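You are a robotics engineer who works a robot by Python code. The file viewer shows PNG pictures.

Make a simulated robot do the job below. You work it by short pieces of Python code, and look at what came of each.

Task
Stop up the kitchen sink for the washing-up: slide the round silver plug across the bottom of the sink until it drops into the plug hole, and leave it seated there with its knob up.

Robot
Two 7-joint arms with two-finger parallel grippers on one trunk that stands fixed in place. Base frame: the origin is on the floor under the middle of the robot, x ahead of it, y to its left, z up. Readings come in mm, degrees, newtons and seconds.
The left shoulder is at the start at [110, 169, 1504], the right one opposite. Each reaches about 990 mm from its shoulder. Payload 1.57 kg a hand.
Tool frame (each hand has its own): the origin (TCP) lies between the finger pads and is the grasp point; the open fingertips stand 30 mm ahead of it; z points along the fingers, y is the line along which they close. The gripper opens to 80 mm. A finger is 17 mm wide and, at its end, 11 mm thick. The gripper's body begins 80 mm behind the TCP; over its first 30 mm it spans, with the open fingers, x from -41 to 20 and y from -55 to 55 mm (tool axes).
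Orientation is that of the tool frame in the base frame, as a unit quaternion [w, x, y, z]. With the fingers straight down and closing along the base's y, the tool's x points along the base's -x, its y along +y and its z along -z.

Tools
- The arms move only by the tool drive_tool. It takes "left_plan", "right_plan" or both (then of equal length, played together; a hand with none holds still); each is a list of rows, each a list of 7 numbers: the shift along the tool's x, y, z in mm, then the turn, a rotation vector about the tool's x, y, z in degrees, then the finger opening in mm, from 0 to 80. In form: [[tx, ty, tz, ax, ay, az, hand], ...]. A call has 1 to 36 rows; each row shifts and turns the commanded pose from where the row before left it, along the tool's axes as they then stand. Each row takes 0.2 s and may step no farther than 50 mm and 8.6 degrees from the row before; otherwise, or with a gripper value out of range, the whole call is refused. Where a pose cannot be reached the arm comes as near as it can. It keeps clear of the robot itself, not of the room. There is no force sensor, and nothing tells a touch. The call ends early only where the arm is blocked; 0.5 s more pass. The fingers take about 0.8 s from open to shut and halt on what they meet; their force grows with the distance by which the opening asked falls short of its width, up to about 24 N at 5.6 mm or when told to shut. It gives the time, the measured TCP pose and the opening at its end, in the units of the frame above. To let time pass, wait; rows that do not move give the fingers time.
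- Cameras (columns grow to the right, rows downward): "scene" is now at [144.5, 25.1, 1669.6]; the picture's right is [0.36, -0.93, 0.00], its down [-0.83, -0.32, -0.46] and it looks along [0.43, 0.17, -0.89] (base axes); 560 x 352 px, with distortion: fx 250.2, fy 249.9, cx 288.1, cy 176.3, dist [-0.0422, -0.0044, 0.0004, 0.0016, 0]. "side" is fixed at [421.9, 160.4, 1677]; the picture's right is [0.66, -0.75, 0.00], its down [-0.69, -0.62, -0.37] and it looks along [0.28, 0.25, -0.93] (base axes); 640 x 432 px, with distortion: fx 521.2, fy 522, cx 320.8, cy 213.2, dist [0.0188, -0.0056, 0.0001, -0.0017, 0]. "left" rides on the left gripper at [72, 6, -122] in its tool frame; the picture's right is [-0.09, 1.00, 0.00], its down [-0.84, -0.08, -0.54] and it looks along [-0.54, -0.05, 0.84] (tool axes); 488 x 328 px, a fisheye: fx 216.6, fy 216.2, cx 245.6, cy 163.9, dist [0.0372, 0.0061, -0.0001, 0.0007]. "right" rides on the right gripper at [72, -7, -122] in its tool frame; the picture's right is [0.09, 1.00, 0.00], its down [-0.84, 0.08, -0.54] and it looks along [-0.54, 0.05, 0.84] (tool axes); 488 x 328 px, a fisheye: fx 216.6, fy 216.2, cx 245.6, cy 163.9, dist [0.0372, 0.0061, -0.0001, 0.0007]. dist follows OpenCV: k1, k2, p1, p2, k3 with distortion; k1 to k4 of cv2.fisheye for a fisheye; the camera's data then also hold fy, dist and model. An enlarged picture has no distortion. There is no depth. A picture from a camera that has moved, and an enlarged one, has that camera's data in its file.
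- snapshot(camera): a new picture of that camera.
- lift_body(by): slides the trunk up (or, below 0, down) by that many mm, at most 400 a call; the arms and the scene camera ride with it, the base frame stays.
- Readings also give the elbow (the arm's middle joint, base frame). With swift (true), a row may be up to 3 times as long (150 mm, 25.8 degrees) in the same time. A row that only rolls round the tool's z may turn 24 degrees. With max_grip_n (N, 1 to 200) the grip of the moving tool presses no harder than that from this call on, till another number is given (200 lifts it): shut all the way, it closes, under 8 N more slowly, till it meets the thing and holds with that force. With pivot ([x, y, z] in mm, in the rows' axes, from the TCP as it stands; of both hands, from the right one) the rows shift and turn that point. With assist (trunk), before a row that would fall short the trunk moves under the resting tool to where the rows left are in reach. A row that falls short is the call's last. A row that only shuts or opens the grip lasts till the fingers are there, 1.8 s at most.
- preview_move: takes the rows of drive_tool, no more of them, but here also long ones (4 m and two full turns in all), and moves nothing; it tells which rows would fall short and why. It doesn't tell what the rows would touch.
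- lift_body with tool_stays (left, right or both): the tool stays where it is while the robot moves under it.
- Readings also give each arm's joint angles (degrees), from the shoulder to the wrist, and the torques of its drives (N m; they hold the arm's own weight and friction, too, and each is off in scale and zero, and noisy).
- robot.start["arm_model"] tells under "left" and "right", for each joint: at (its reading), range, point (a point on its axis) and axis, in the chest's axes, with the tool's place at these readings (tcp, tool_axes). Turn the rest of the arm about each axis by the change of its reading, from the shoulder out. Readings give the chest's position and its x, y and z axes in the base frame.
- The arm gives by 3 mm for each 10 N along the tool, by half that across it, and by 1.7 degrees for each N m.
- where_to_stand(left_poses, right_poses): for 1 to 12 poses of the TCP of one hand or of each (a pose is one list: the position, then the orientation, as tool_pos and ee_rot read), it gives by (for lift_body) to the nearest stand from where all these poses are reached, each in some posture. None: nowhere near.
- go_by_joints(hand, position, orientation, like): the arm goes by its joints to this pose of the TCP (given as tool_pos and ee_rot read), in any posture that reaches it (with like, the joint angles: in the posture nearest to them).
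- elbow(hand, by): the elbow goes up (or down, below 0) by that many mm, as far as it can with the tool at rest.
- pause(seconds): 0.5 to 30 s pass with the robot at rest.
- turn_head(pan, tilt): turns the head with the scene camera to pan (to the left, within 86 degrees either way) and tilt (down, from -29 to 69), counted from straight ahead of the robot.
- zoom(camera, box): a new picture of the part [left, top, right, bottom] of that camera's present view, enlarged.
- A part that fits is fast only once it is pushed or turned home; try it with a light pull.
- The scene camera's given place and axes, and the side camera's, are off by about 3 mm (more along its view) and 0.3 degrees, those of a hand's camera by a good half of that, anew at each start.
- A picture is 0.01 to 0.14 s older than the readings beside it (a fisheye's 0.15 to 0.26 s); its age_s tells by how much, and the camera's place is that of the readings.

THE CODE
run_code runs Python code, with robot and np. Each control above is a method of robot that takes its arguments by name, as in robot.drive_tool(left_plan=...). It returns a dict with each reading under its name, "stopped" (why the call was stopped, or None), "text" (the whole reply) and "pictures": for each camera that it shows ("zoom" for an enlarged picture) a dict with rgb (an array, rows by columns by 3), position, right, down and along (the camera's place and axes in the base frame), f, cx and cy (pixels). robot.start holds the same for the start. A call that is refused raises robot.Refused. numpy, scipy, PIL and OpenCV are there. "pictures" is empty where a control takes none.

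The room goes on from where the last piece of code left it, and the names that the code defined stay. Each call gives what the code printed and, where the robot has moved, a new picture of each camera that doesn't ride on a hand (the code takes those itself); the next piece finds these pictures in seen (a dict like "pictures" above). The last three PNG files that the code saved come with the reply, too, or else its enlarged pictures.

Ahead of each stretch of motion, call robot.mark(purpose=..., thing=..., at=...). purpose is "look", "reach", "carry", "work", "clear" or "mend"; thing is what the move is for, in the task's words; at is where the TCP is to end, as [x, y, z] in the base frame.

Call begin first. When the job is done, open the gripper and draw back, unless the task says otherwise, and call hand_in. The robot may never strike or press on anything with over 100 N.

Request:
begin()

```text
The code runs in /workdir/runs/start0.
time_s: 0.0
left_tool_pos: [423.2, 574.1, 1024.8]
left_ee_rot: [-0.001, 0.0, 1.0, -0.001]
left_opening: 79.9
left_joint angles: [12.6, 14.9, 34.4, 14.9, 49.0, -39.4, -45.1]
left_joint torques: [0.12, 7.93, 5.56, 2.13, -0.02, 0.08, 0.03]
left_elbow: [288.0, 434.4, 1244.1]
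right_tool_pos: [611.4, 19.0, 969.5]
right_ee_rot: [-0.001, 0.0, 1.0, -0.001]
right_opening: 79.8
right_joint angles: [22.3, 32.4, -30.5, -7.2, 7.0, -21.6, 35.5]
right_joint torques: [-0.41, 11.05, 0.93, 3.17, 0.07, 0.13, 0.04]
right_elbow: [478.0, -77.6, 1327.4]
trunk travel left (down, up): [-817.0, 73.0]
chest position: [4.2, 1.2, 1417.2]
chest axes: [[1.0, 0.0, -0.0028], [0.0, 1.0, -0.0012], [0.0028, 0.0012, 1.0]]
head pan, tilt: [21.1, 62.2]
at 0 s; pictures: scene, side
```

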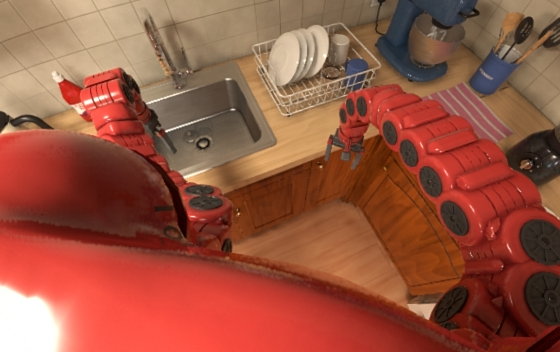

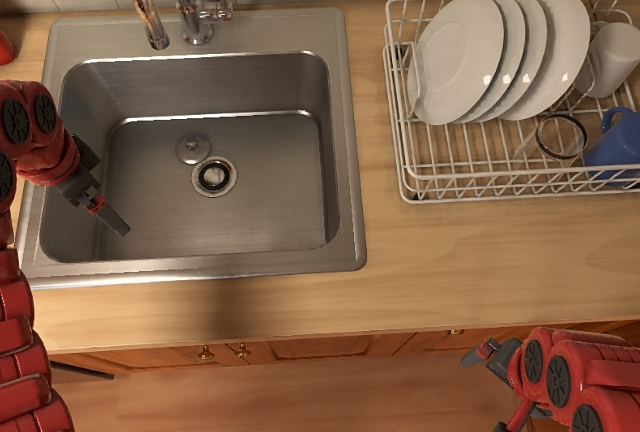

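```python
import json
print(robot.start.keys())
for k,v in robot.start['pictures'].items():
    print(k,{a:(b if a!='rgb' else b.shape) for a,b in v.items()})
print(robot.start['arm_model'])
from PIL import Image
z1=robot.zoom(camera='side',box=[160,120,260,210])
z2=robot.zoom(camera='scene',box=[170,115,230,165])
for z in (z1,z2):
    print(z['text'])
    print({a:(b if a!='rgb' else b.shape) for a,b in z['pictures']['zoom'].items()})
l=robot.snapshot(camera='left')
print({a:(b if a!='rgb' else b.shape) for a,b in l['pictures']['left'].items()})
Image.fromarray(z1['pictures']['zoom']['rgb']).save('z1.png')
Image.fromarray(z2['pictures']['zoom']['rgb']).save('z2.png')
Image.fromarray(l['pictures']['left']['rgb']).resize((976,656),Image.LANCZOS).save('l.png')
```

```text
dict_keys(['stopped', 'text', 'time_s', 'left_tool_pos', 'left_ee_rot', 'left_opening', 'left_joint angles', 'left_joint torques', 'left_elbow', 'right_tool_pos', 'right_ee_rot', 'right_opening', 'right_joint angles', 'right_joint torques', 'right_elbow', 'trunk travel left (down, up)', 'chest position', 'chest axes', 'head pan, tilt', 'pictures', 'arm_model'])
scene {'position': array([ 144.5,   25.1, 1669.6]), 'right': array([ 3.60e-01, -9.33e-01,  1.00e-04]), 'down': array([-0.8265, -0.319 , -0.4638]), 'along': array([ 0.4327,  0.1669, -0.886 ]), 'f': 250.2, 'cx': 288.1, 'cy': 176.3, 'fy': 249.9, 'dist': array([-0.0422, -0.0044,  0.0004,  0.0016,  0.    ]), 'model': 'radial', 'age_s': 0.045, 'rgb': (352, 560, 3)}
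right {'position': array([ 538.6,   13. , 1091.6]), 'right': array([-9.300e-02,  9.957e-01, -5.000e-04]), 'down': array([0.8375, 0.0784, 0.5407]), 'along': array([ 0.5384,  0.0499, -0.8412]), 'f': 216.6, 'cx': 245.6, 'cy': 163.9, 'fy': 216.2, 'dist': array([ 0.0372,  0.0061, -0.0001,  0.0007]), 'model': 'fisheye', 'age_s': 0.216, 'rgb': (328, 488, 3)}
left {'position': array([ 352.2,  580.4, 1143.9]), 'right': array([ 9.090e-02,  9.959e-01, -7.000e-04]), 'down': array([ 0.8371, -0.076 ,  0.5417]), 'along': array([ 0.5395, -0.0499, -0.8406]), 'f': 216.6, 'cx': 245.6, 'cy': 163.9, 'fy': 216.2, 'dist': array([ 0.0372,  0.0061, -0.0001,  0.0007]), 'model': 'fisheye', 'age_s': 0.183, 'rgb': (328, 488, 3)}
side {'position': array([ 421.9,  160.4, 1677. ]), 'right': array([ 0.6644, -0.7474,  0.    ]), 'down': array([-0.6938, -0.6168, -0.3717]), 'along': array([ 0.2778,  0.247 , -0.9283]), 'f': 521.2, 'cx': 320.8, 'cy': 213.2, 'fy': 522.0, 'dist': array([ 0.0188, -0.0056,  0.0001, -0.0017,  0.    ]), 'model': 'radial', 'age_s': 0.035, 'rgb': (432, 640, 3)}
{'left': {'at': [12.57, 14.85, 34.39, 14.86, 49.0, -39.38, -45.08], 'range': [[-141.0, 141.0], [-24.0, 37.0], [-36.0, 36.0], [-17.0, 37.0], [-164.0, 164.0], [-39.0, 39.0], [-172.0, 172.0]], 'point': [[105.8, 167.6, 86.1], [148.6, 177.2, -104.5], [213.7, 225.1, -179.1], [281.1, 435.2, -172.6], [316.8, 471.1, -145.3], [416.5, 571.1, -174.7], [416.8, 571.2, -234.7]], 'axis': [[-0.0028, -0.0012, 1.0], [0.6531, -2.9281, -0.0017], [1.387, 0.3085, 1.4075], [2.876, -0.8409, -2.6498], [-0.6204, -0.6239, -0.4753], [2.1247, -2.118, 0.0069], [-0.0046, -0.0014, 1.0]], 'slides': [False, False, False, False, False, False, False], 'tcp': [417.5, 571.4, -389.7], 'tool_axes': [[-1.0, -0.0002, -0.0046], [-0.0002, 1.0, 0.0014], [0.0046, 0.0014, -1.0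]]}, 'right': {'at': [22.29, 32.44, -30.49, -7.24, 6.99, -21.57, 35.51], 'range': [[-141.0, 141.0], [-24.0, 37.0], [-36.0, 36.0], [-17.0, 37.0], [-164.0, 164.0], [-39.0, 39.0], [-172.0, 172.0]], 'point': [[105.8, -171.2, 85.7], [183.0, -202.5, -72.2], [292.5, -215.8, -58.3], [471.6, -77.5, -86.3], [514.1, -47.3, -110.7], [604.1, 16.6, -229.1], [604.3, 16.7, -289.1]], 'axis': [[0.0028, 0.0012, -1.0], [-1.1381, -2.7757, -0.0066], [0.2412, -0.0942, -1.9832], [2.4726, -3.1121, 0.4486], [0.7381, 0.5254, -0.4232], [1.7419, -2.4425, 0.0056], [0.0045, 0.0009, -1.0]], 'slides': [False, False, False, False, False, False, False], 'tcp': [605.0, 16.8, -444.1], 'tool_axes': [[-1.0, 0.0002, -0.0045], [0.0002, 1.0, 0.0009], [0.0045, 0.0009, -1.0]]}}
4.85 times; it has an f, cx and cy of its own
{'position': array([ 421.9,  160.4, 1677. ]), 'right': array([ 0.6644, -0.7474,  0.    ]), 'down': array([-0.6938, -0.6168, -0.3717]), 'along': array([ 0.2778,  0.247 , -0.9283]), 'f': 2525.3, 'cx': 855.3, 'cy': 450.4, 'age_s': 0.035, 'rgb': (435, 640, 3)}
6.87 times; it has an f, cx and cy of its own
{'position': array([ 144.5,   25.1, 1669.6]), 'right': array([ 3.60e-01, -9.33e-01,  1.00e-04]), 'down': array([-0.8265, -0.319 , -0.4638]), 'along': array([ 0.4327,  0.1669, -0.886 ]), 'f': 1718.0, 'cx': 891.9, 'cy': 427.8, 'age_s': 0.045, 'rgb': (350, 560, 3)}
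{'position': array([ 352.2,  580.4, 1143.9]), 'right': array([ 9.090e-02,  9.959e-01, -7.000e-04]), 'down': array([ 0.8371, -0.076 ,  0.5417]), 'along': array([ 0.5395, -0.0499, -0.8406]), 'f': 216.6, 'cx': 245.6, 'cy': 163.9, 'fy': 216.2, 'dist': array([ 0.0372,  0.0061, -0.0001,  0.0007]), 'model': 'fisheye', 'age_s': 0.183, 'rgb': (328, 488, 3)}
at 0 s; pictures: z1.png, z2.png, l.png
```

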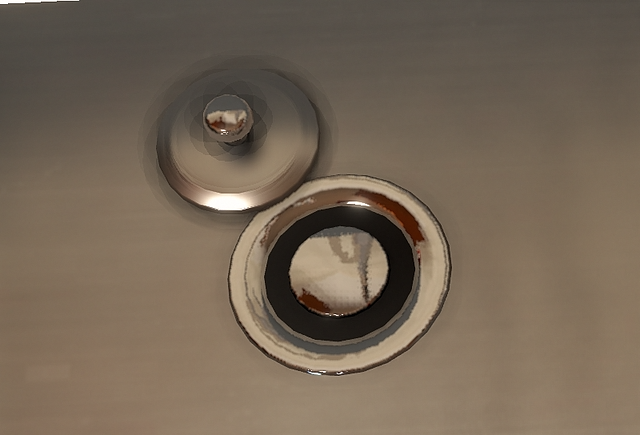

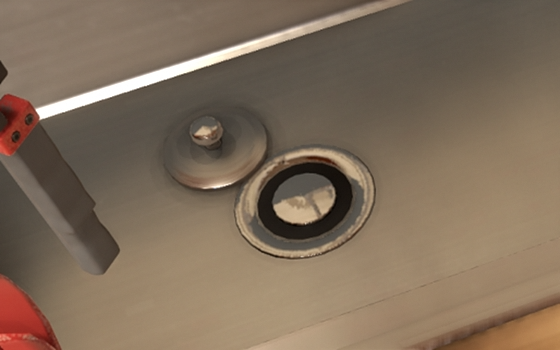

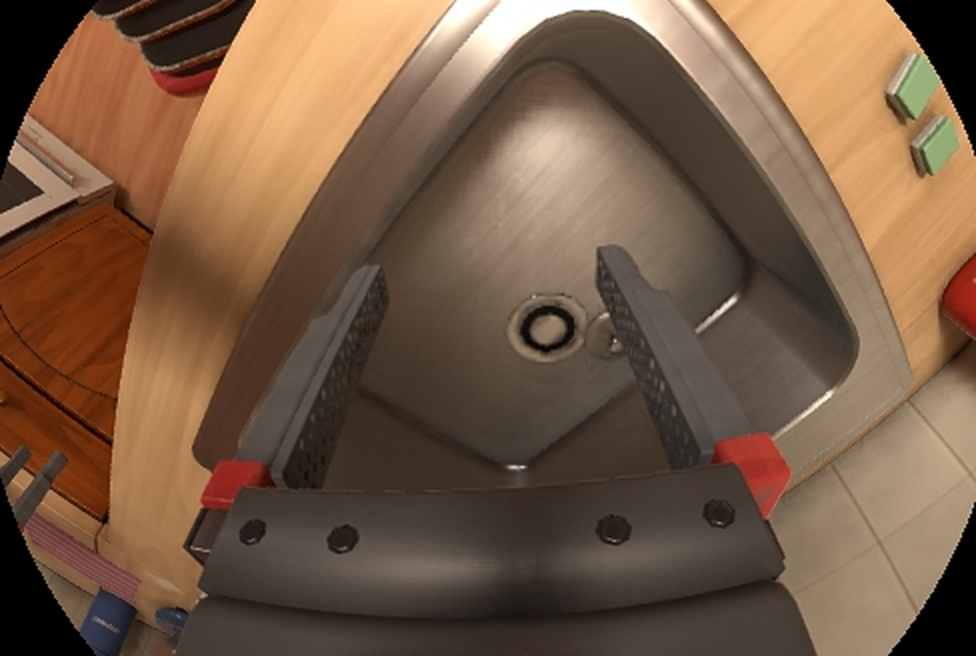

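```python
import cv2
from scipy.spatial.transform import Rotation as R
def ray(p,u,v):
    K=np.array([[p['f'],0,p['cx']],[0,p.get('fy',p['f']),p['cy']],[0,0,1.]])
    pt=np.array([[[u,v]]],float)
    m=p.get('model')
    if m=='fisheye': n=cv2.fisheye.undistortPoints(pt,K,np.array(p['dist'],float))[0,0]
    elif m=='radial': n=cv2.undistortPoints(pt,K,np.array(p['dist'],float))[0,0]
    else: n=np.array([(u-p['cx'])/p['f'],(v-p['cy'])/p['f']])
    d=n[0]*np.array(p['right'])+n[1]*np.array(p['down'])+np.array(p['along'])
    return np.array(p['position'],float),d/np.linalg.norm(d)
def proj(p,X):
    X=np.atleast_2d(np.array(X,float))-p['position']
    c=np.stack([X@p['right'],X@p['down'],X@p['along']],1)
    K=np.array([[p['f'],0,p['cx']],[0,p.get('fy',p['f']),p['cy']],[0,0,1.]])
    m=p.get('model')
    if m=='fisheye': return cv2.fisheye.projectPoints(c[None],np.zeros(3),np.zeros(3),K,np.array(p['dist'],float))[0][0]
    d=np.array(p['dist'],float) if m=='radial' else np.zeros(5)
    return cv2.projectPoints(c,np.zeros(3),np.zeros(3),K,d)[0][:,0]
def tri(rs):
    A=np.zeros((3,3));b=np.zeros(3)
    for o,d in rs:
        M=np.eye(3)-np.outer(d,d);A+=M;b+=M@o
    X=np.linalg.solve(A,b)
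    return X,[round(float(np.linalg.norm(np.cross(X-o,d))),1) for o,d in rs]
def onz(r,z):
    o,d=r;return o+d*(z-o[2])/d[2]
Z1=z1['pictures']['zoom'];Z2=z2['pictures']['zoom'];L0=l['pictures']['left']
print('hole',tri([ray(Z1,340,274),ray(Z2,305,202)]),tri([ray(Z1,340,274),ray(Z2,305,202),ray(L0,547/2-.25,327/2-.25)]))
print('knob',tri([ray(Z1,228,117),ray(Z2,206,130)]))
print('plug',tri([ray(Z1,238,140),ray(Z2,215,149)]))
z3=robot.zoom(camera='left',box=[245,130,335,195])
Z3=z3['pictures']['zoom']
print({a:(b if a!='rgb' else b.shape) for a,b in Z3.items()})
Image.fromarray(Z3['rgb']).save('z3.png')
S=robot.start['pictures']['side'];C=robot.start['pictures']['scene']
Image.fromarray(S['rgb']).resize((1280,864),Image.LANCZOS).save('s.png')
z4=robot.zoom(camera='scene',box=[90,0,300,200]);Z4=z4['pictures']['zoom']
Image.fromarray(Z4['rgb']).resize((1120,700),Image.LANCZOS).save('z4.png');print(Z4['rgb'].shape)
```

```text
hole (array([622.30592536, 626.7396638 , 727.58982103]), [0.7, 0.7]) (array([617.93086351, 619.71900674, 738.24559004]), [2.4, 1.5, 2.1])
knob (array([636.59612329, 701.44120949, 752.58459108]), [0.5, 0.5])
plug (array([636.78536652, 703.15290983, 730.75038225]), [0.8, 0.8])
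{'position': array([ 352.2,  580.4, 1143.9]), 'right': array([ 9.090e-02,  9.959e-01, -7.000e-04]), 'down': array([ 0.8371, -0.076 ,  0.5417]), 'along': array([ 0.5395, -0.0499, -0.8406]), 'f': 1106.9, 'cx': 3.0, 'cy': 251.7, 'age_s': 0.183, 'rgb': (488, 488, 3)}
(350, 560, 3)
at 0 s; pictures: z3.png, s.png, z4.png
```

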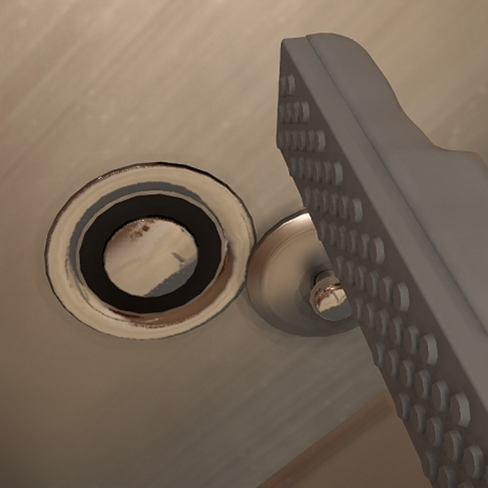

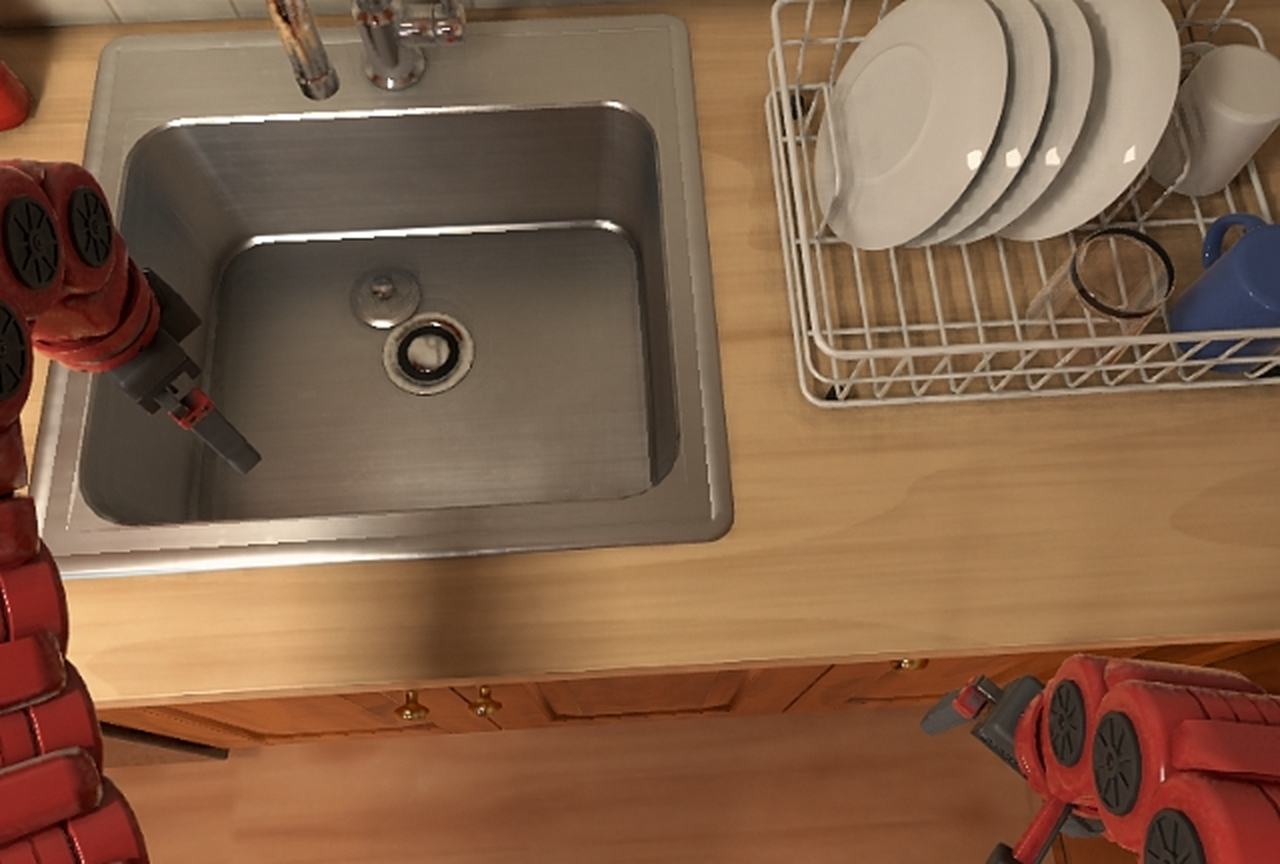

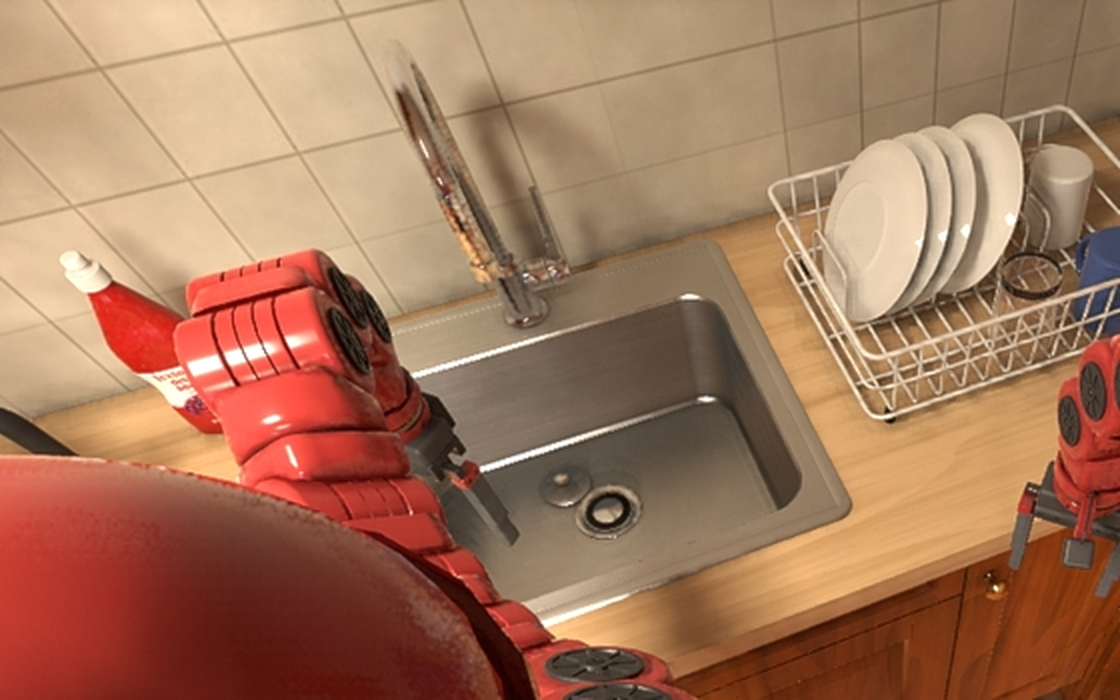

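```python
from scipy.optimize import least_squares
def circ(c,r,n=360):
    t=np.linspace(0,2*np.pi,n,endpoint=False)
    return np.c_[c[0]+r*np.cos(t),c[1]+r*np.sin(t),np.full(n,c[2])]
def bbox(p,c,r):
    q=proj(p,circ(c,r));return np.array([q[:,0].min(),q[:,0].max(),q[:,1].min(),q[:,1].max()])
def fit(obs,x0):
    def f(x): 
        e=np.concatenate([bbox(p,x[:3],x[3])-np.array(b,float) for p,b in obs]);return e[~np.isnan(e)]
    s=least_squares(f,x0);return s.x.round(1),s.fun.round(1)
nan=np.nan
print('flange',fit([(Z1,[229,451,174,374]),(Z2,[235,376,145,259]),(Z3,[45,255,162,339])],[620,620,735,45]))
print('flange side+left',fit([(Z1,[229,451,174,374]),(Z3,[45,255,162,339])],[620,620,735,45]))
print('black',fit([(Z1,[264,415,205,342]),(Z2,[258,353,163,240]),(Z3,[79,222,194,314])],[620,620,735,45]))
print('inner',fit([(Z1,[290,388,227,316]),(Z2,[272,335,173,225]),(Z3,[104,197,218,298])],[620,620,735,45]))
print('plug',fit([(Z1,[157,319,68,212]),(Z2,[164,267,107,190]),(Z3,[248,nan,nan,336])],[630,690,735,35]))
print('knob',fit([(Z1,[204,252,94,139]),(Z2,[190,222,115,145]),(Z3,[311,nan,nan,320])],[630,690,755,10]))
def s(u,v): return ray(S,u/2-.25,v/2-.25)
def c4(u,v): return ray(Z4,u/2-.25,v/2-.25)
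print('rim corner front right',tri([s(727,533),c4(848,512)]))
print('rim corner back right',tri([s(680,20),c4(712,243)]))
print('tap base',tri([s(393,65),c4(526,312)]))
print('spout',tri([s(320,85),c4(487,275)]))
for n,(u,v) in dict(bl=(140,140),br=(645,112),fr=(672,480),fl=(95,510),fm=(380,511),bm=(380,110)).items(): print(n,onz(s(u,v),920).round())
for n,(u,v) in dict(bl=(230,255),br=(630,232),fr=(650,490),bm=(420,232)).items(): print('floor',n,onz(s(u,v),735).round())
```

```text
flange (array([619.9, 620.6, 738.5,  45.7]), array([-0.8, -0.3,  2.1,  2.4,  1.8,  1.4, -3. , -2.5,  1.4,  1.5,  0.5,
       -0.5]))
flange side+left (array([620.3, 620.4, 738.9,  45.7]), array([-0.1,  0.4,  1.4,  1.7,  1.1,  1.3,  1.7,  0.6]))
black (array([619.8, 620.5, 739.1,  31. ]), array([-0.6, -0.3,  2. ,  1.2,  1.1,  1.7, -3.5, -2.7,  0.9,  0.7, -0.5,
       -0.9]))
inner (array([619.5, 620.3, 741.7,  20.3]), array([-1.7, -0.6,  1.1,  1.3,  2.6,  2.2, -2.3, -3.3,  0.3,  1.1,  0.2,
       -1.5]))
plug (array([634.8, 697.2, 740.1,  34.2]), array([-1.6, -0.1,  0.8,  0.5,  1.2,  2.3, -2.3, -2.3,  0.6, -1.6]))
knob (array([634.8, 696.6, 760. ,  10.6]), array([-2.5,  1. ,  0.8,  0.9,  1.3,  2. , -0.4, -4.5,  0.8, -1.5]))
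rim corner front right (array([630.07482935, 260.32323041, 905.25587417]), [1.5, 1.5])
rim corner back right (array([997.5610488 , 622.74571453, 888.00388192]), [0.2, 0.2])
tap base (array([766.14041745, 770.40316845, 911.07252165]), [0.5, 0.5])
spout (array([ 631.76889013,  635.86604788, 1111.72695709]), [0.7, 0.7])
bl [559. 868. 920.]
br [875. 560. 920.]
fr [631. 316. 920.]
fl [325. 625. 920.]
fm [466. 464. 920.]
bm [720. 736. 920.]
floor bl [563. 858. 735.]
floor br [860. 567. 735.]
floor fr [661. 363. 735.]
floor bm [713. 731. 735.]
at 0 s; pictures: none, as the robot has not moved
```

```python
def quat(M):
    q=R.from_matrix(M).as_quat();return [float(q[3]),float(q[0]),float(q[1]),float(q[2])]
def mat(q): return R.from_quat([q[1],q[2],q[3],q[0]]).as_matrix()
plug=np.array([634.8,697.0]);hole=np.array([620.,620.5])
d=(hole-plug)/np.linalg.norm(hole-plug);d3=np.r_[d,0]
def ori(lean,d3=d3):
    z=np.array([0,0,-1.]);x=d3.copy();y=np.cross(z,x)
    a=np.radians(lean)
    return np.c_[x*np.cos(a)+z*np.sin(a),y,z*np.cos(a)-x*np.sin(a)]
for lean in (0,10,15,20,25):
    M=ori(lean)
    tips=[np.r_[plug-d*30,800],np.r_[plug-d*30,748],np.r_[hole-d*15,748]]
    P=[list(map(float,t-30*M[:,2]))+quat(M) for t in tips]
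    r=robot.where_to_stand(left_poses=P)
    print(lean,r['text'])
print('counter edge',[onz(s(u,v),900).round() for u,v in [(110,707),(640,675),(1270,640)]])
print('scene counter',[onz(ray(C,u,v),900).round() for u,v in [(228,190),(325,154),(382,133),(420,175),(470,235),(510,270)]])
za=robot.zoom(camera='side',box=[170,128,215,168]);zb=robot.zoom(camera='scene',box=[90,0,250,120])
Image.fromarray(za['pictures']['zoom']['rgb']).save('za.png')
Image.fromarray(zb['pictures']['zoom']['rgb']).resize((1120,700),Image.LANCZOS).save('zb.png')
r0=robot.snapshot(camera='right')['pictures']['right']
Image.fromarray(r0['rgb']).resize((976,656),Image.LANCZOS).save('r.png')
```

```text
0 by: None
10 by: None
15 by: None
20 by: None
25 by: None
counter edge [array([238., 509., 900.]), array([507., 238., 900.]), array([837., -93., 900.])]
scene counter [array([398., 341., 900.]), array([654.,  78., 900.]), array([826., -99., 900.]), array([ 692., -261.,  900.]), array([ 532., -441.,  900.]), array([ 463., -567.,  900.])]
at 0 s; pictures: scene, side, za.png, zb.png, r.png
```

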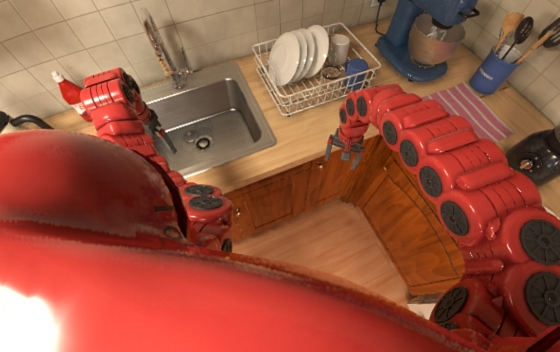

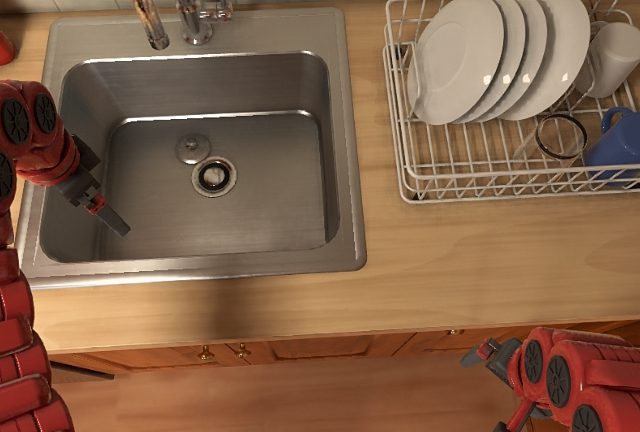

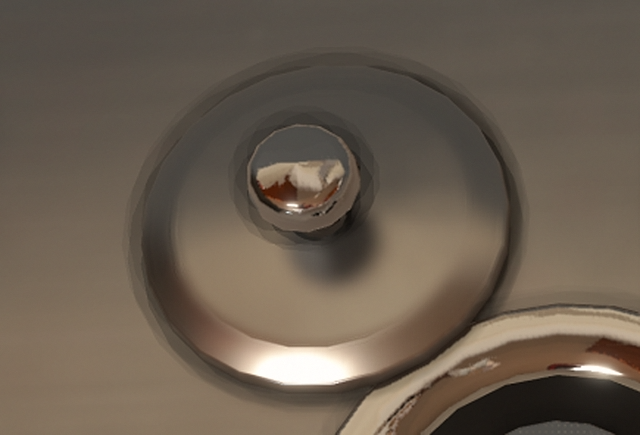

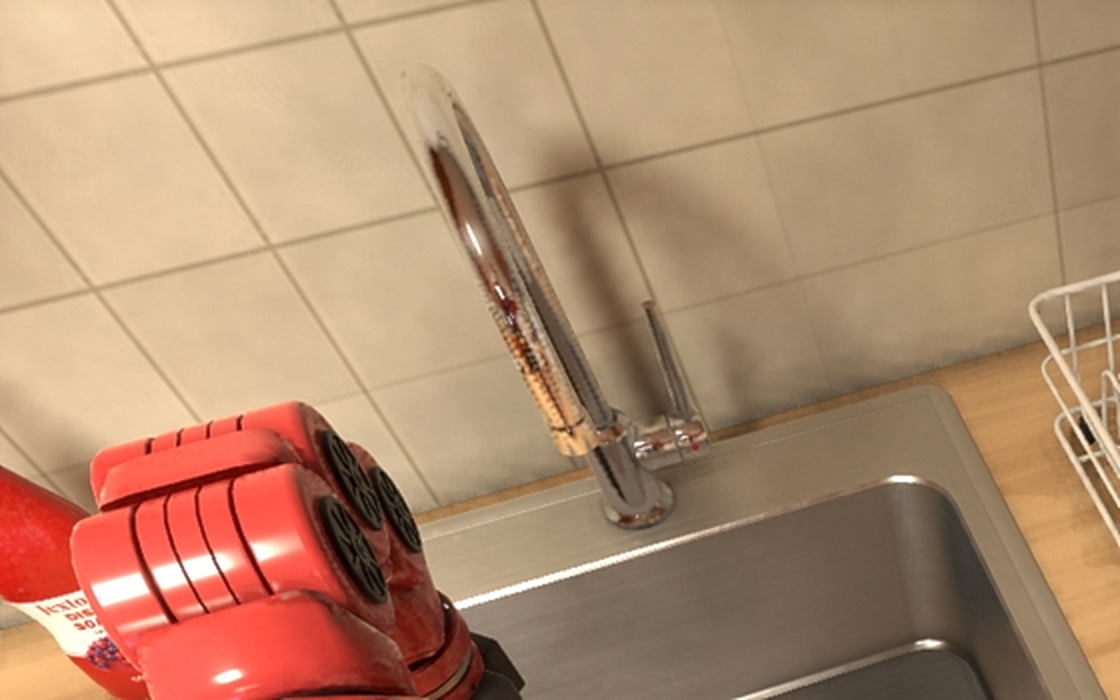

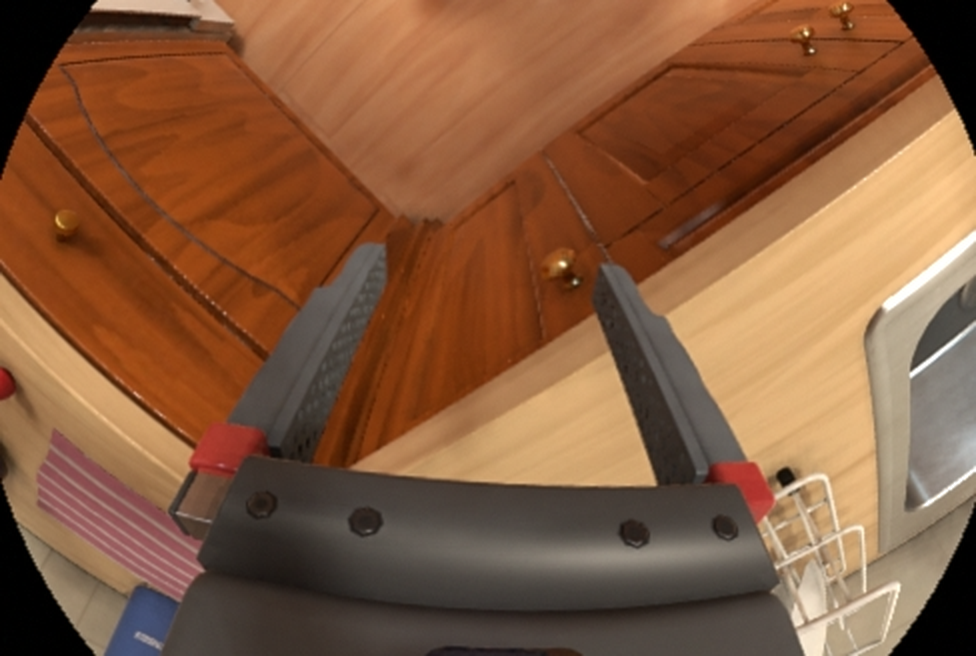

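```python
AM=robot.start['arm_model']
CH=np.array(robot.start['chest position']);CA=np.array(robot.start['chest axes']).T
def fk(q,hand='left',dz=0):
    m=AM[hand];Rm=np.eye(3);t=np.zeros(3);pts=[]
    for i in range(7):
        ax=np.array(m['axis'][i]);p=np.array(m['point'][i])
        pts.append(Rm@p+t)
        Ri=R.from_rotvec(ax*np.radians(q[i]-m['at'][i])).as_matrix()
        t=Rm@(p-Ri@p)+t;Rm=Rm@Ri
    tcp=Rm@np.array(m['tcp'])+t;M=Rm@np.array(m['tool_axes']).T
    o=CH+[0,0,dz]
    return CA@tcp+o,CA@M,np.array([CA@p+o for p in pts])
q0=np.array(AM['left']['at'])
print(fk(q0))
def ik(p,M,dz,q=None,hand='left',w=0.02):
    m=AM[hand];rg=np.array(m['range']);q=np.array(m['at']) if q is None else np.array(q)
    q=np.clip(q,rg[:,0]+.01,rg[:,1]-.01)
    def f(x):
        a,B,_=fk(x,hand,dz)
        return np.r_[a-p,np.degrees(R.from_matrix(B@M.T).as_rotvec())*3,w*(x-q)]
    s_=least_squares(f,q,bounds=(rg[:,0],rg[:,1]))
    return s_.x,np.linalg.norm(s_.fun[:6])
for lean in (0,15,25,35):
    M=ori(lean);p=np.r_[plug-d*30,748]-30*M[:,2]
    for dz in (-100,-200,-300,-400):
        q,e=ik(p,M,dz)
        print(lean,dz,q.round(),round(e,1),fk(q,dz=dz)[2][[3,5,6]].round().tolist())
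print(robot.where_to_stand(left_poses=[[423.2,574.1,1024.8,0,0,1,0]])['text'])
print(robot.where_to_stand(left_poses=[[550,574.1,800,0,0,1,0]])['text'])
```

```text
(array([ 420.60884,  572.13236, 1025.64532]), array([[-1.00001288e+00, -1.96080000e-04,  1.80000000e-03],
       [-2.05520000e-04,  1.00000168e+00,  2.00000000e-04],
       [-1.79976000e-03,  2.00560000e-04, -1.00001456e+00]]), array([[ 110.24108,  168.90332, 1502.80264],
       [ 152.5074 ,  178.2746 , 1312.07128],
       [ 217.39852,  226.08508, 1237.23152],
       [ 284.81672,  436.19288, 1243.29068],
       [ 320.59316,  472.12564, 1270.44764],
       [ 420.21084,  572.09036, 1240.64848],
       [ 420.34284,  572.11836, 1180.64752]]))
0 -100 [ 34.  17.   6.  11.   5. -21.  36.] 175.0 [[343.0, 420.0, 1088.0], [469.0, 544.0, 1013.0], [492.0, 568.0, 963.0]]
0 -200 [ 34.  20.   6.  11.   5. -24.  35.] 149.9 [[354.0, 431.0, 1034.0], [486.0, 562.0, 987.0], [508.0, 585.0, 936.0]]
0 -300 [ 35.  23.   6.  11.   4. -27.  34.] 137.7 [[360.0, 436.0, 985.0], [495.0, 572.0, 968.0], [517.0, 595.0, 917.0]]
0 -400 [ 34.  26.   6.  11.   2. -30.  33.] 137.2 [[361.0, 435.0, 936.0], [495.0, 573.0, 950.0], [518.0, 597.0, 900.0]]
15 -100 [ 32.  17.   6.  11.  -1. -19.  39.] 150.4 [[351.0, 407.0, 1079.0], [474.0, 530.0, 1000.0], [497.0, 560.0, 952.0]]
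15 -200 [ 32.  20.   6.  11.  -2. -22.  37.] 122.0 [[365.0, 417.0, 1025.0], [495.0, 548.0, 974.0], [517.0, 577.0, 926.0]]
15 -300 [ 32.  23.   6.  11.  -4. -25.  35.] 107.4 [[374.0, 422.0, 977.0], [508.0, 558.0, 957.0], [529.0, 587.0, 909.0]]
15 -400 [ 32.  26.   6.  11.  -5. -28.  33.] 105.6 [[376.0, 421.0, 930.0], [510.0, 558.0, 941.0], [531.0, 589.0, 894.0]]
25 -100 [ 30.  16.   6.  11.  -6. -18.  41.] 137.5 [[356.0, 397.0, 1071.0], [476.0, 521.0, 989.0], [499.0, 554.0, 944.0]]
25 -200 [ 30.  19.   6.  11.  -7. -21.  39.] 106.1 [[371.0, 406.0, 1017.0], [500.0, 537.0, 962.0], [522.0, 571.0, 917.0]]
25 -300 [ 30.  22.   6.  11.  -9. -24.  37.] 89.3 [[382.0, 411.0, 969.0], [516.0, 547.0, 945.0], [536.0, 581.0, 900.0]]
25 -400 [ 30.  26.   5.  11. -11. -27.  34.] 85.9 [[386.0, 410.0, 924.0], [520.0, 548.0, 932.0], [540.0, 583.0, 887.0]]
35 -100 [ 28.  15.   6.  11. -11. -16.  45.] 128.2 [[359.0, 386.0, 1062.0], [477.0, 511.0, 977.0], [500.0, 547.0, 935.0]]
35 -200 [ 28.  18.   6.  11. -13. -19.  42.] 93.4 [[377.0, 394.0, 1006.0], [503.0, 526.0, 948.0], [525.0, 563.0, 906.0]]
35 -300 [ 28.  22.   5.  11. -15. -22.  40.] 73.6 [[391.0, 399.0, 959.0], [523.0, 535.0, 931.0], [543.0, 573.0, 889.0]]
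35 -400 [ 28.  25.   5.  11. -17. -25.  36.] 68.1 [[397.0, 399.0, 915.0], [530.0, 537.0, 919.0], [549.0, 576.0, 878.0]]
by: 0.0
by: -400.0
at 0 s; pictures: scene, side
```

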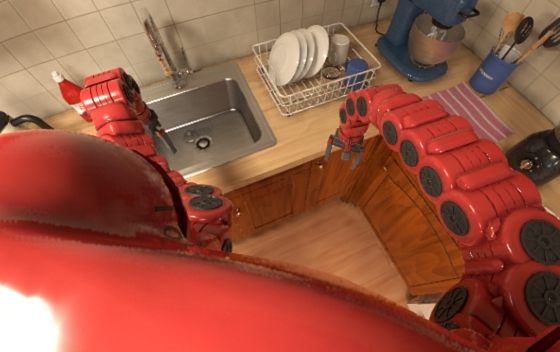

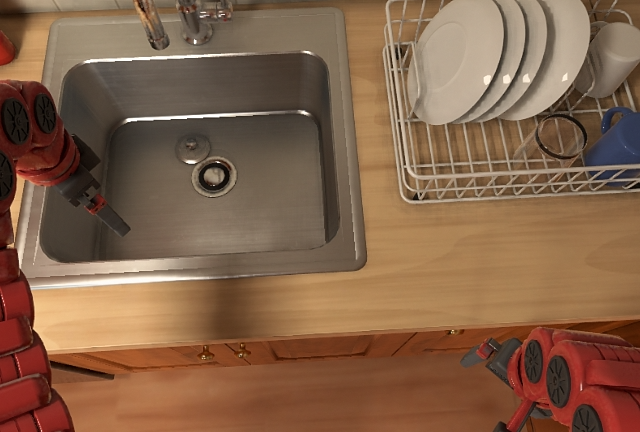

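```python
def Rx(v,a): return R.from_rotvec(np.array(v,float)*np.radians(a)).as_matrix()
# chain: hangs along -z at zero; axes at zero found by un-turning the given axes
def zero_axes(hand):
    m=AM[hand];Rm=np.eye(3);out=[]
    for i in range(7):
        ax=np.array(m['axis'][i]);out.append(Rm.T@ax)
        Rm=R.from_rotvec(ax*np.radians(m['at'][i])).as_matrix()@Rm
    return np.array(out),Rm.T@np.array(m['tool_axes']).T
ZA={h:zero_axes(h) for h in('left','right')}
for h in ZA: print(h,ZA[h][0].round(2).tolist(),ZA[h][1].round(2).tolist())
NH=[1,3,2,4,1,3,1]
def fk2(q,hand='left',dz=0):
    A,T=ZA[hand];p=np.array(AM[hand]['point'][0],float);Rm=np.eye(3);pts=[];frames=[]
    dn=-np.sign(A[0][2])*A[0]/np.linalg.norm(A[0])
    for i in range(7):
        for k in range(NH[i]):
            pts.append(p.copy())
            Rm=Rm@R.from_rotvec(A[i]/np.linalg.norm(A[i])*np.radians(q[i])).as_matrix();frames.append(Rm)
            Ln=85 if i==0 else (155 if i==6 else (60 if (i==5 and k==2) else 57.5))
            p=p+Rm@dn*Ln
    o=CH+[0,0,dz]
    return CA@p+o,CA@Rm@T,np.array([CA@x+o for x in pts])
for h in ZA:
    a,B,P=fk2(AM[h]['at'],h);print(h,a.round(1),robot.start[h+'_tool_pos'],P[9].round(1),robot.start[h+'_elbow'])
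M=mat(robot.start['left_ee_rot'])
r=robot.preview_move(left_plan=[[-100,0,50,0,0,0,80]]);print(r)
```

```text
left [[-0.0, -0.0, 1.0], [0.0, -3.0, -0.0], [2.0, 0.0, 0.01], [0.0, -4.0, -0.0], [-0.0, -0.0, 1.0], [-0.0, -3.0, -0.0], [-0.0, -0.0, 1.0]] [[-1.0, 0.0, 0.0], [0.0, 1.0, 0.0], [-0.0, 0.0, -1.0]]
right [[0.0, 0.0, -1.0], [-0.0, -3.0, -0.0], [-2.0, 0.0, -0.01], [-0.0, -4.0, -0.0], [0.0, 0.0, -1.0], [-0.0, -3.0, -0.0], [0.0, 0.0, -1.0]] [[-1.0, 0.0, 0.0], [0.0, 1.0, 0.0], [-0.0, 0.0, -1.0]]
left [ 422.1  573.6 1027.4] [423.2, 574.1, 1024.8] [ 284.5  435.9 1243.5] [288.0, 434.4, 1244.1]
right [609.5  18.8 970.4] [611.4, 19.0, 969.5] [ 475.1  -76.6 1329.8] [478.0, -77.6, 1327.4]
{'stopped': None, 'text': 'every row is in reach', 'every row is in reach': '', 'pictures': {}}
at 0 s; pictures: scene, side
```

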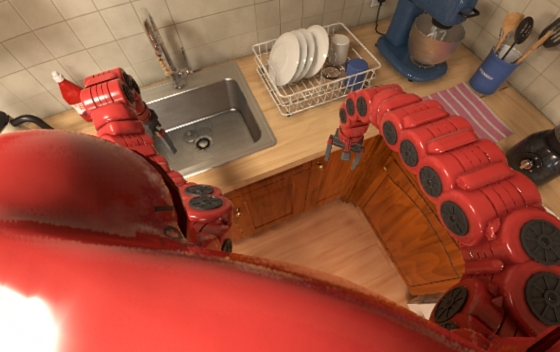

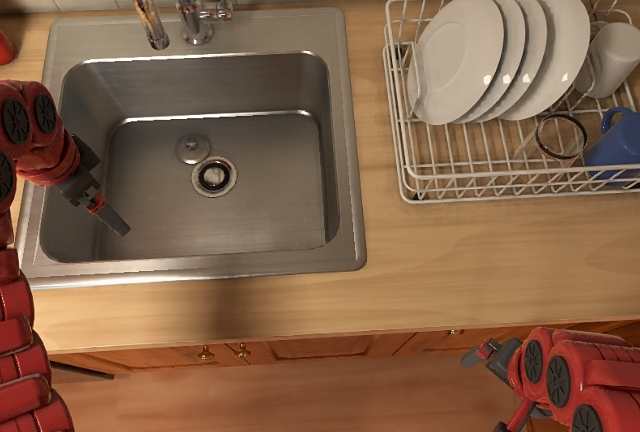

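```python
U=np.array([.708,.706,0]);W=np.array([-.706,.708,0])
# rim height: front inner edge as seen by the left camera and the side camera
for zr in (895,900,905,910,915):
    a=[onz(s(u,v),zr)@U for u,v in [(200,522),(380,512),(560,502)]]
    b=[onz(ray(L0,u/2-.25,v/2-.25),zr)@U for u,v in [(300,330),(400,180),(480,62)]]
    e=[onz(s(u,v),zr)@U for u,v in [(110,707),(640,675)]]
    f=[onz(ray(L0,u/2-.25,v/2-.25),zr)@U for u,v in [(140,310),(190,140)]]
    print(zr,np.round(a),np.round(b),np.round(e),np.round(f))
def ik2(p,M,dz,q=None,hand='left',w=0.02):
    m=AM[hand];rg=np.array(m['range']);q=np.array(m['at']) if q is None else np.array(q)
    q=np.clip(q,rg[:,0]+.01,rg[:,1]-.01)
    def f(x):
        a,B,_=fk2(x,hand,dz)
        return np.r_[a-p,np.degrees(R.from_matrix(B@M.T).as_rotvec())*3,w*(x-q)]
    s_=least_squares(f,q,bounds=(rg[:,0],rg[:,1]))
    return s_.x,np.linalg.norm(s_.fun[:6])
def clear(P,ur=665,zr=908):
    best=1e9
    for a,b in zip(P[:-1],P[1:]):
        for t in np.linspace(0,1,8):
            x=a+(b-a)*t;u=x@U
            dd=np.hypot(max(u-ur,0),x[2]-zr) if u>530 else np.hypot(530-u,max(x[2]-zr,0))
            best=min(best,dd)
    return best
def azv(a): return np.array([np.cos(np.radians(a)),np.sin(np.radians(a)),0])
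def tcp_from_E(E,M): return np.array(E,float)-30*M[:,2]-8.5*M[:,0]
for az in (225,235,245,259):
  for lean in (30,35,40,45):
    M=ori(lean,azv(az));p=tcp_from_E(np.r_[plug-azv(az)[:2]*24,750],M)
    out=[]
    for dz in (-200,-250,-300,-350,-400):
        q,e=ik2(p,M,dz,q=[40,25,0,0,0,-20,0]);out.append((dz,round(e),round(clear(fk2(q,dz=dz)[2]))))
    print(az,lean,out,robot.where_to_stand(left_poses=[list(map(float,p))+quat(M)])['text'])
```

```text
895 [665. 665. 665.] [656. 655. 649.] [529. 528.] [528. 524.]
900 [663. 663. 663.] [656. 655. 649.] [528. 528.] [530. 526.]
905 [662. 662. 662.] [656. 655. 649.] [527. 527.] [533. 529.]
910 [660. 660. 660.] [656. 655. 649.] [526. 526.] [535. 532.]
915 [658. 658. 658.] [656. 655. 650.] [526. 525.] [538. 535.]
225 30 [(-200, 29, 126), (-250, 19, 122), (-300, 12, 115), (-350, 9, 99), (-400, 8, 75)] by: None
225 35 [(-200, 18, 117), (-250, 7, 115), (-300, 0, 105), (-350, 0, 56), (-400, 0, 27)] by: -400.0
225 40 [(-200, 8, 105), (-250, 0, 85), (-300, 0, 44), (-350, 0, 10), (-400, 0, 0)] by: -500.0
225 45 [(-200, 0, 83), (-250, 0, 50), (-300, 0, 12), (-350, 0, 2), (-400, 0, 2)] by: -500.0
235 30 [(-200, 30, 126), (-250, 20, 122), (-300, 13, 115), (-350, 10, 99), (-400, 9, 75)] by: None
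235 35 [(-200, 19, 117), (-250, 8, 114), (-300, 1, 109), (-350, 0, 68), (-400, 0, 37)] by: -400.0
235 40 [(-200, 10, 105), (-250, 0, 93), (-300, 0, 51), (-350, 0, 16), (-400, 0, 0)] by: -500.0
235 45 [(-200, 1, 91), (-250, 0, 57), (-300, 0, 18), (-350, 0, 1), (-400, 0, 1)] by: -500.0
245 30 [(-200, 33, 127), (-250, 23, 122), (-300, 17, 114), (-350, 13, 98), (-400, 13, 74)] by: None
245 35 [(-200, 24, 117), (-250, 13, 113), (-300, 6, 107), (-350, 2, 95), (-400, 1, 71)] by: None
245 40 [(-200, 15, 105), (-250, 3, 103), (-300, 0, 75), (-350, 0, 34), (-400, 0, 5)] by: -500.0
245 45 [(-200, 8, 90), (-250, 0, 73), (-300, 0, 35), (-350, 0, 1), (-400, 0, 2)] by: -500.0
259 30 [(-200, 41, 128), (-250, 32, 122), (-300, 25, 113), (-350, 22, 98), (-400, 21, 73)] by: None
259 35 [(-200, 34, 117), (-250, 23, 113), (-300, 16, 105), (-350, 12, 93), (-400, 11, 69)] by: None
259 40 [(-200, 27, 105), (-250, 16, 101), (-300, 8, 95), (-350, 4, 86), (-400, 2, 64)] by: None
259 45 [(-200, 22, 90), (-250, 10, 88), (-300, 2, 82), (-350, 0, 45), (-400, 0, 11)] by: -500.0
at 0 s; pictures: scene, side
```

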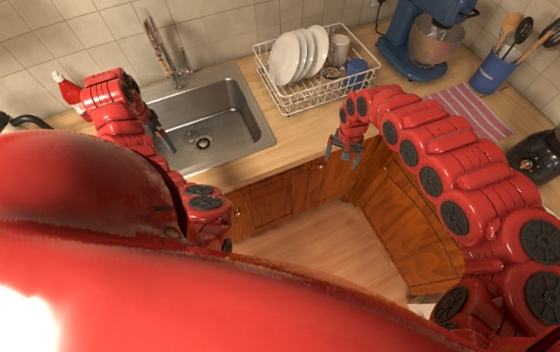

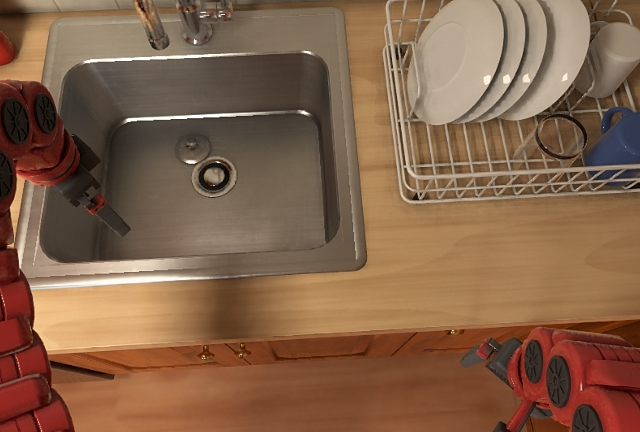

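```python
def overlay(p,sets,sc=2,rad=(45,)):
    im=cv2.resize(p['rgb'],None,fx=sc,fy=sc,interpolation=cv2.INTER_CUBIC).copy()
    for P in sets:
        for x in P:
            v=x-p['position'];v/=np.linalg.norm(v)
            if v@p['along']<0.45: continue
            a=np.cross(v,[0.3,.2,1]);a/=np.linalg.norm(a);b=np.cross(v,a)
            for r_ in rad:
                t=np.linspace(0,2*np.pi,40)
                q=(proj(p,x+r_*(np.outer(np.cos(t),a)+np.outer(np.sin(t),b)))+.5)*sc-.5
                cv2.polylines(im,[q.round().astype(np.int32)],False,(0,255,0),1)
            q=(proj(p,x)[0]+.5)*sc-.5;cv2.circle(im,tuple(int(k) for k in q),3,(255,255,0),-1)
    return im
PL=fk2(AM['left']['at'],'left')[2];PR=fk2(AM['right']['at'],'right')[2]
Image.fromarray(overlay(S,[PL[6:],PR[6:]])).save('o1.png')
Image.fromarray(overlay(C,[PL[6:],PR[3:]])).save('o2.png')
```

```text
at 0 s; pictures: o1.png, o2.png
```

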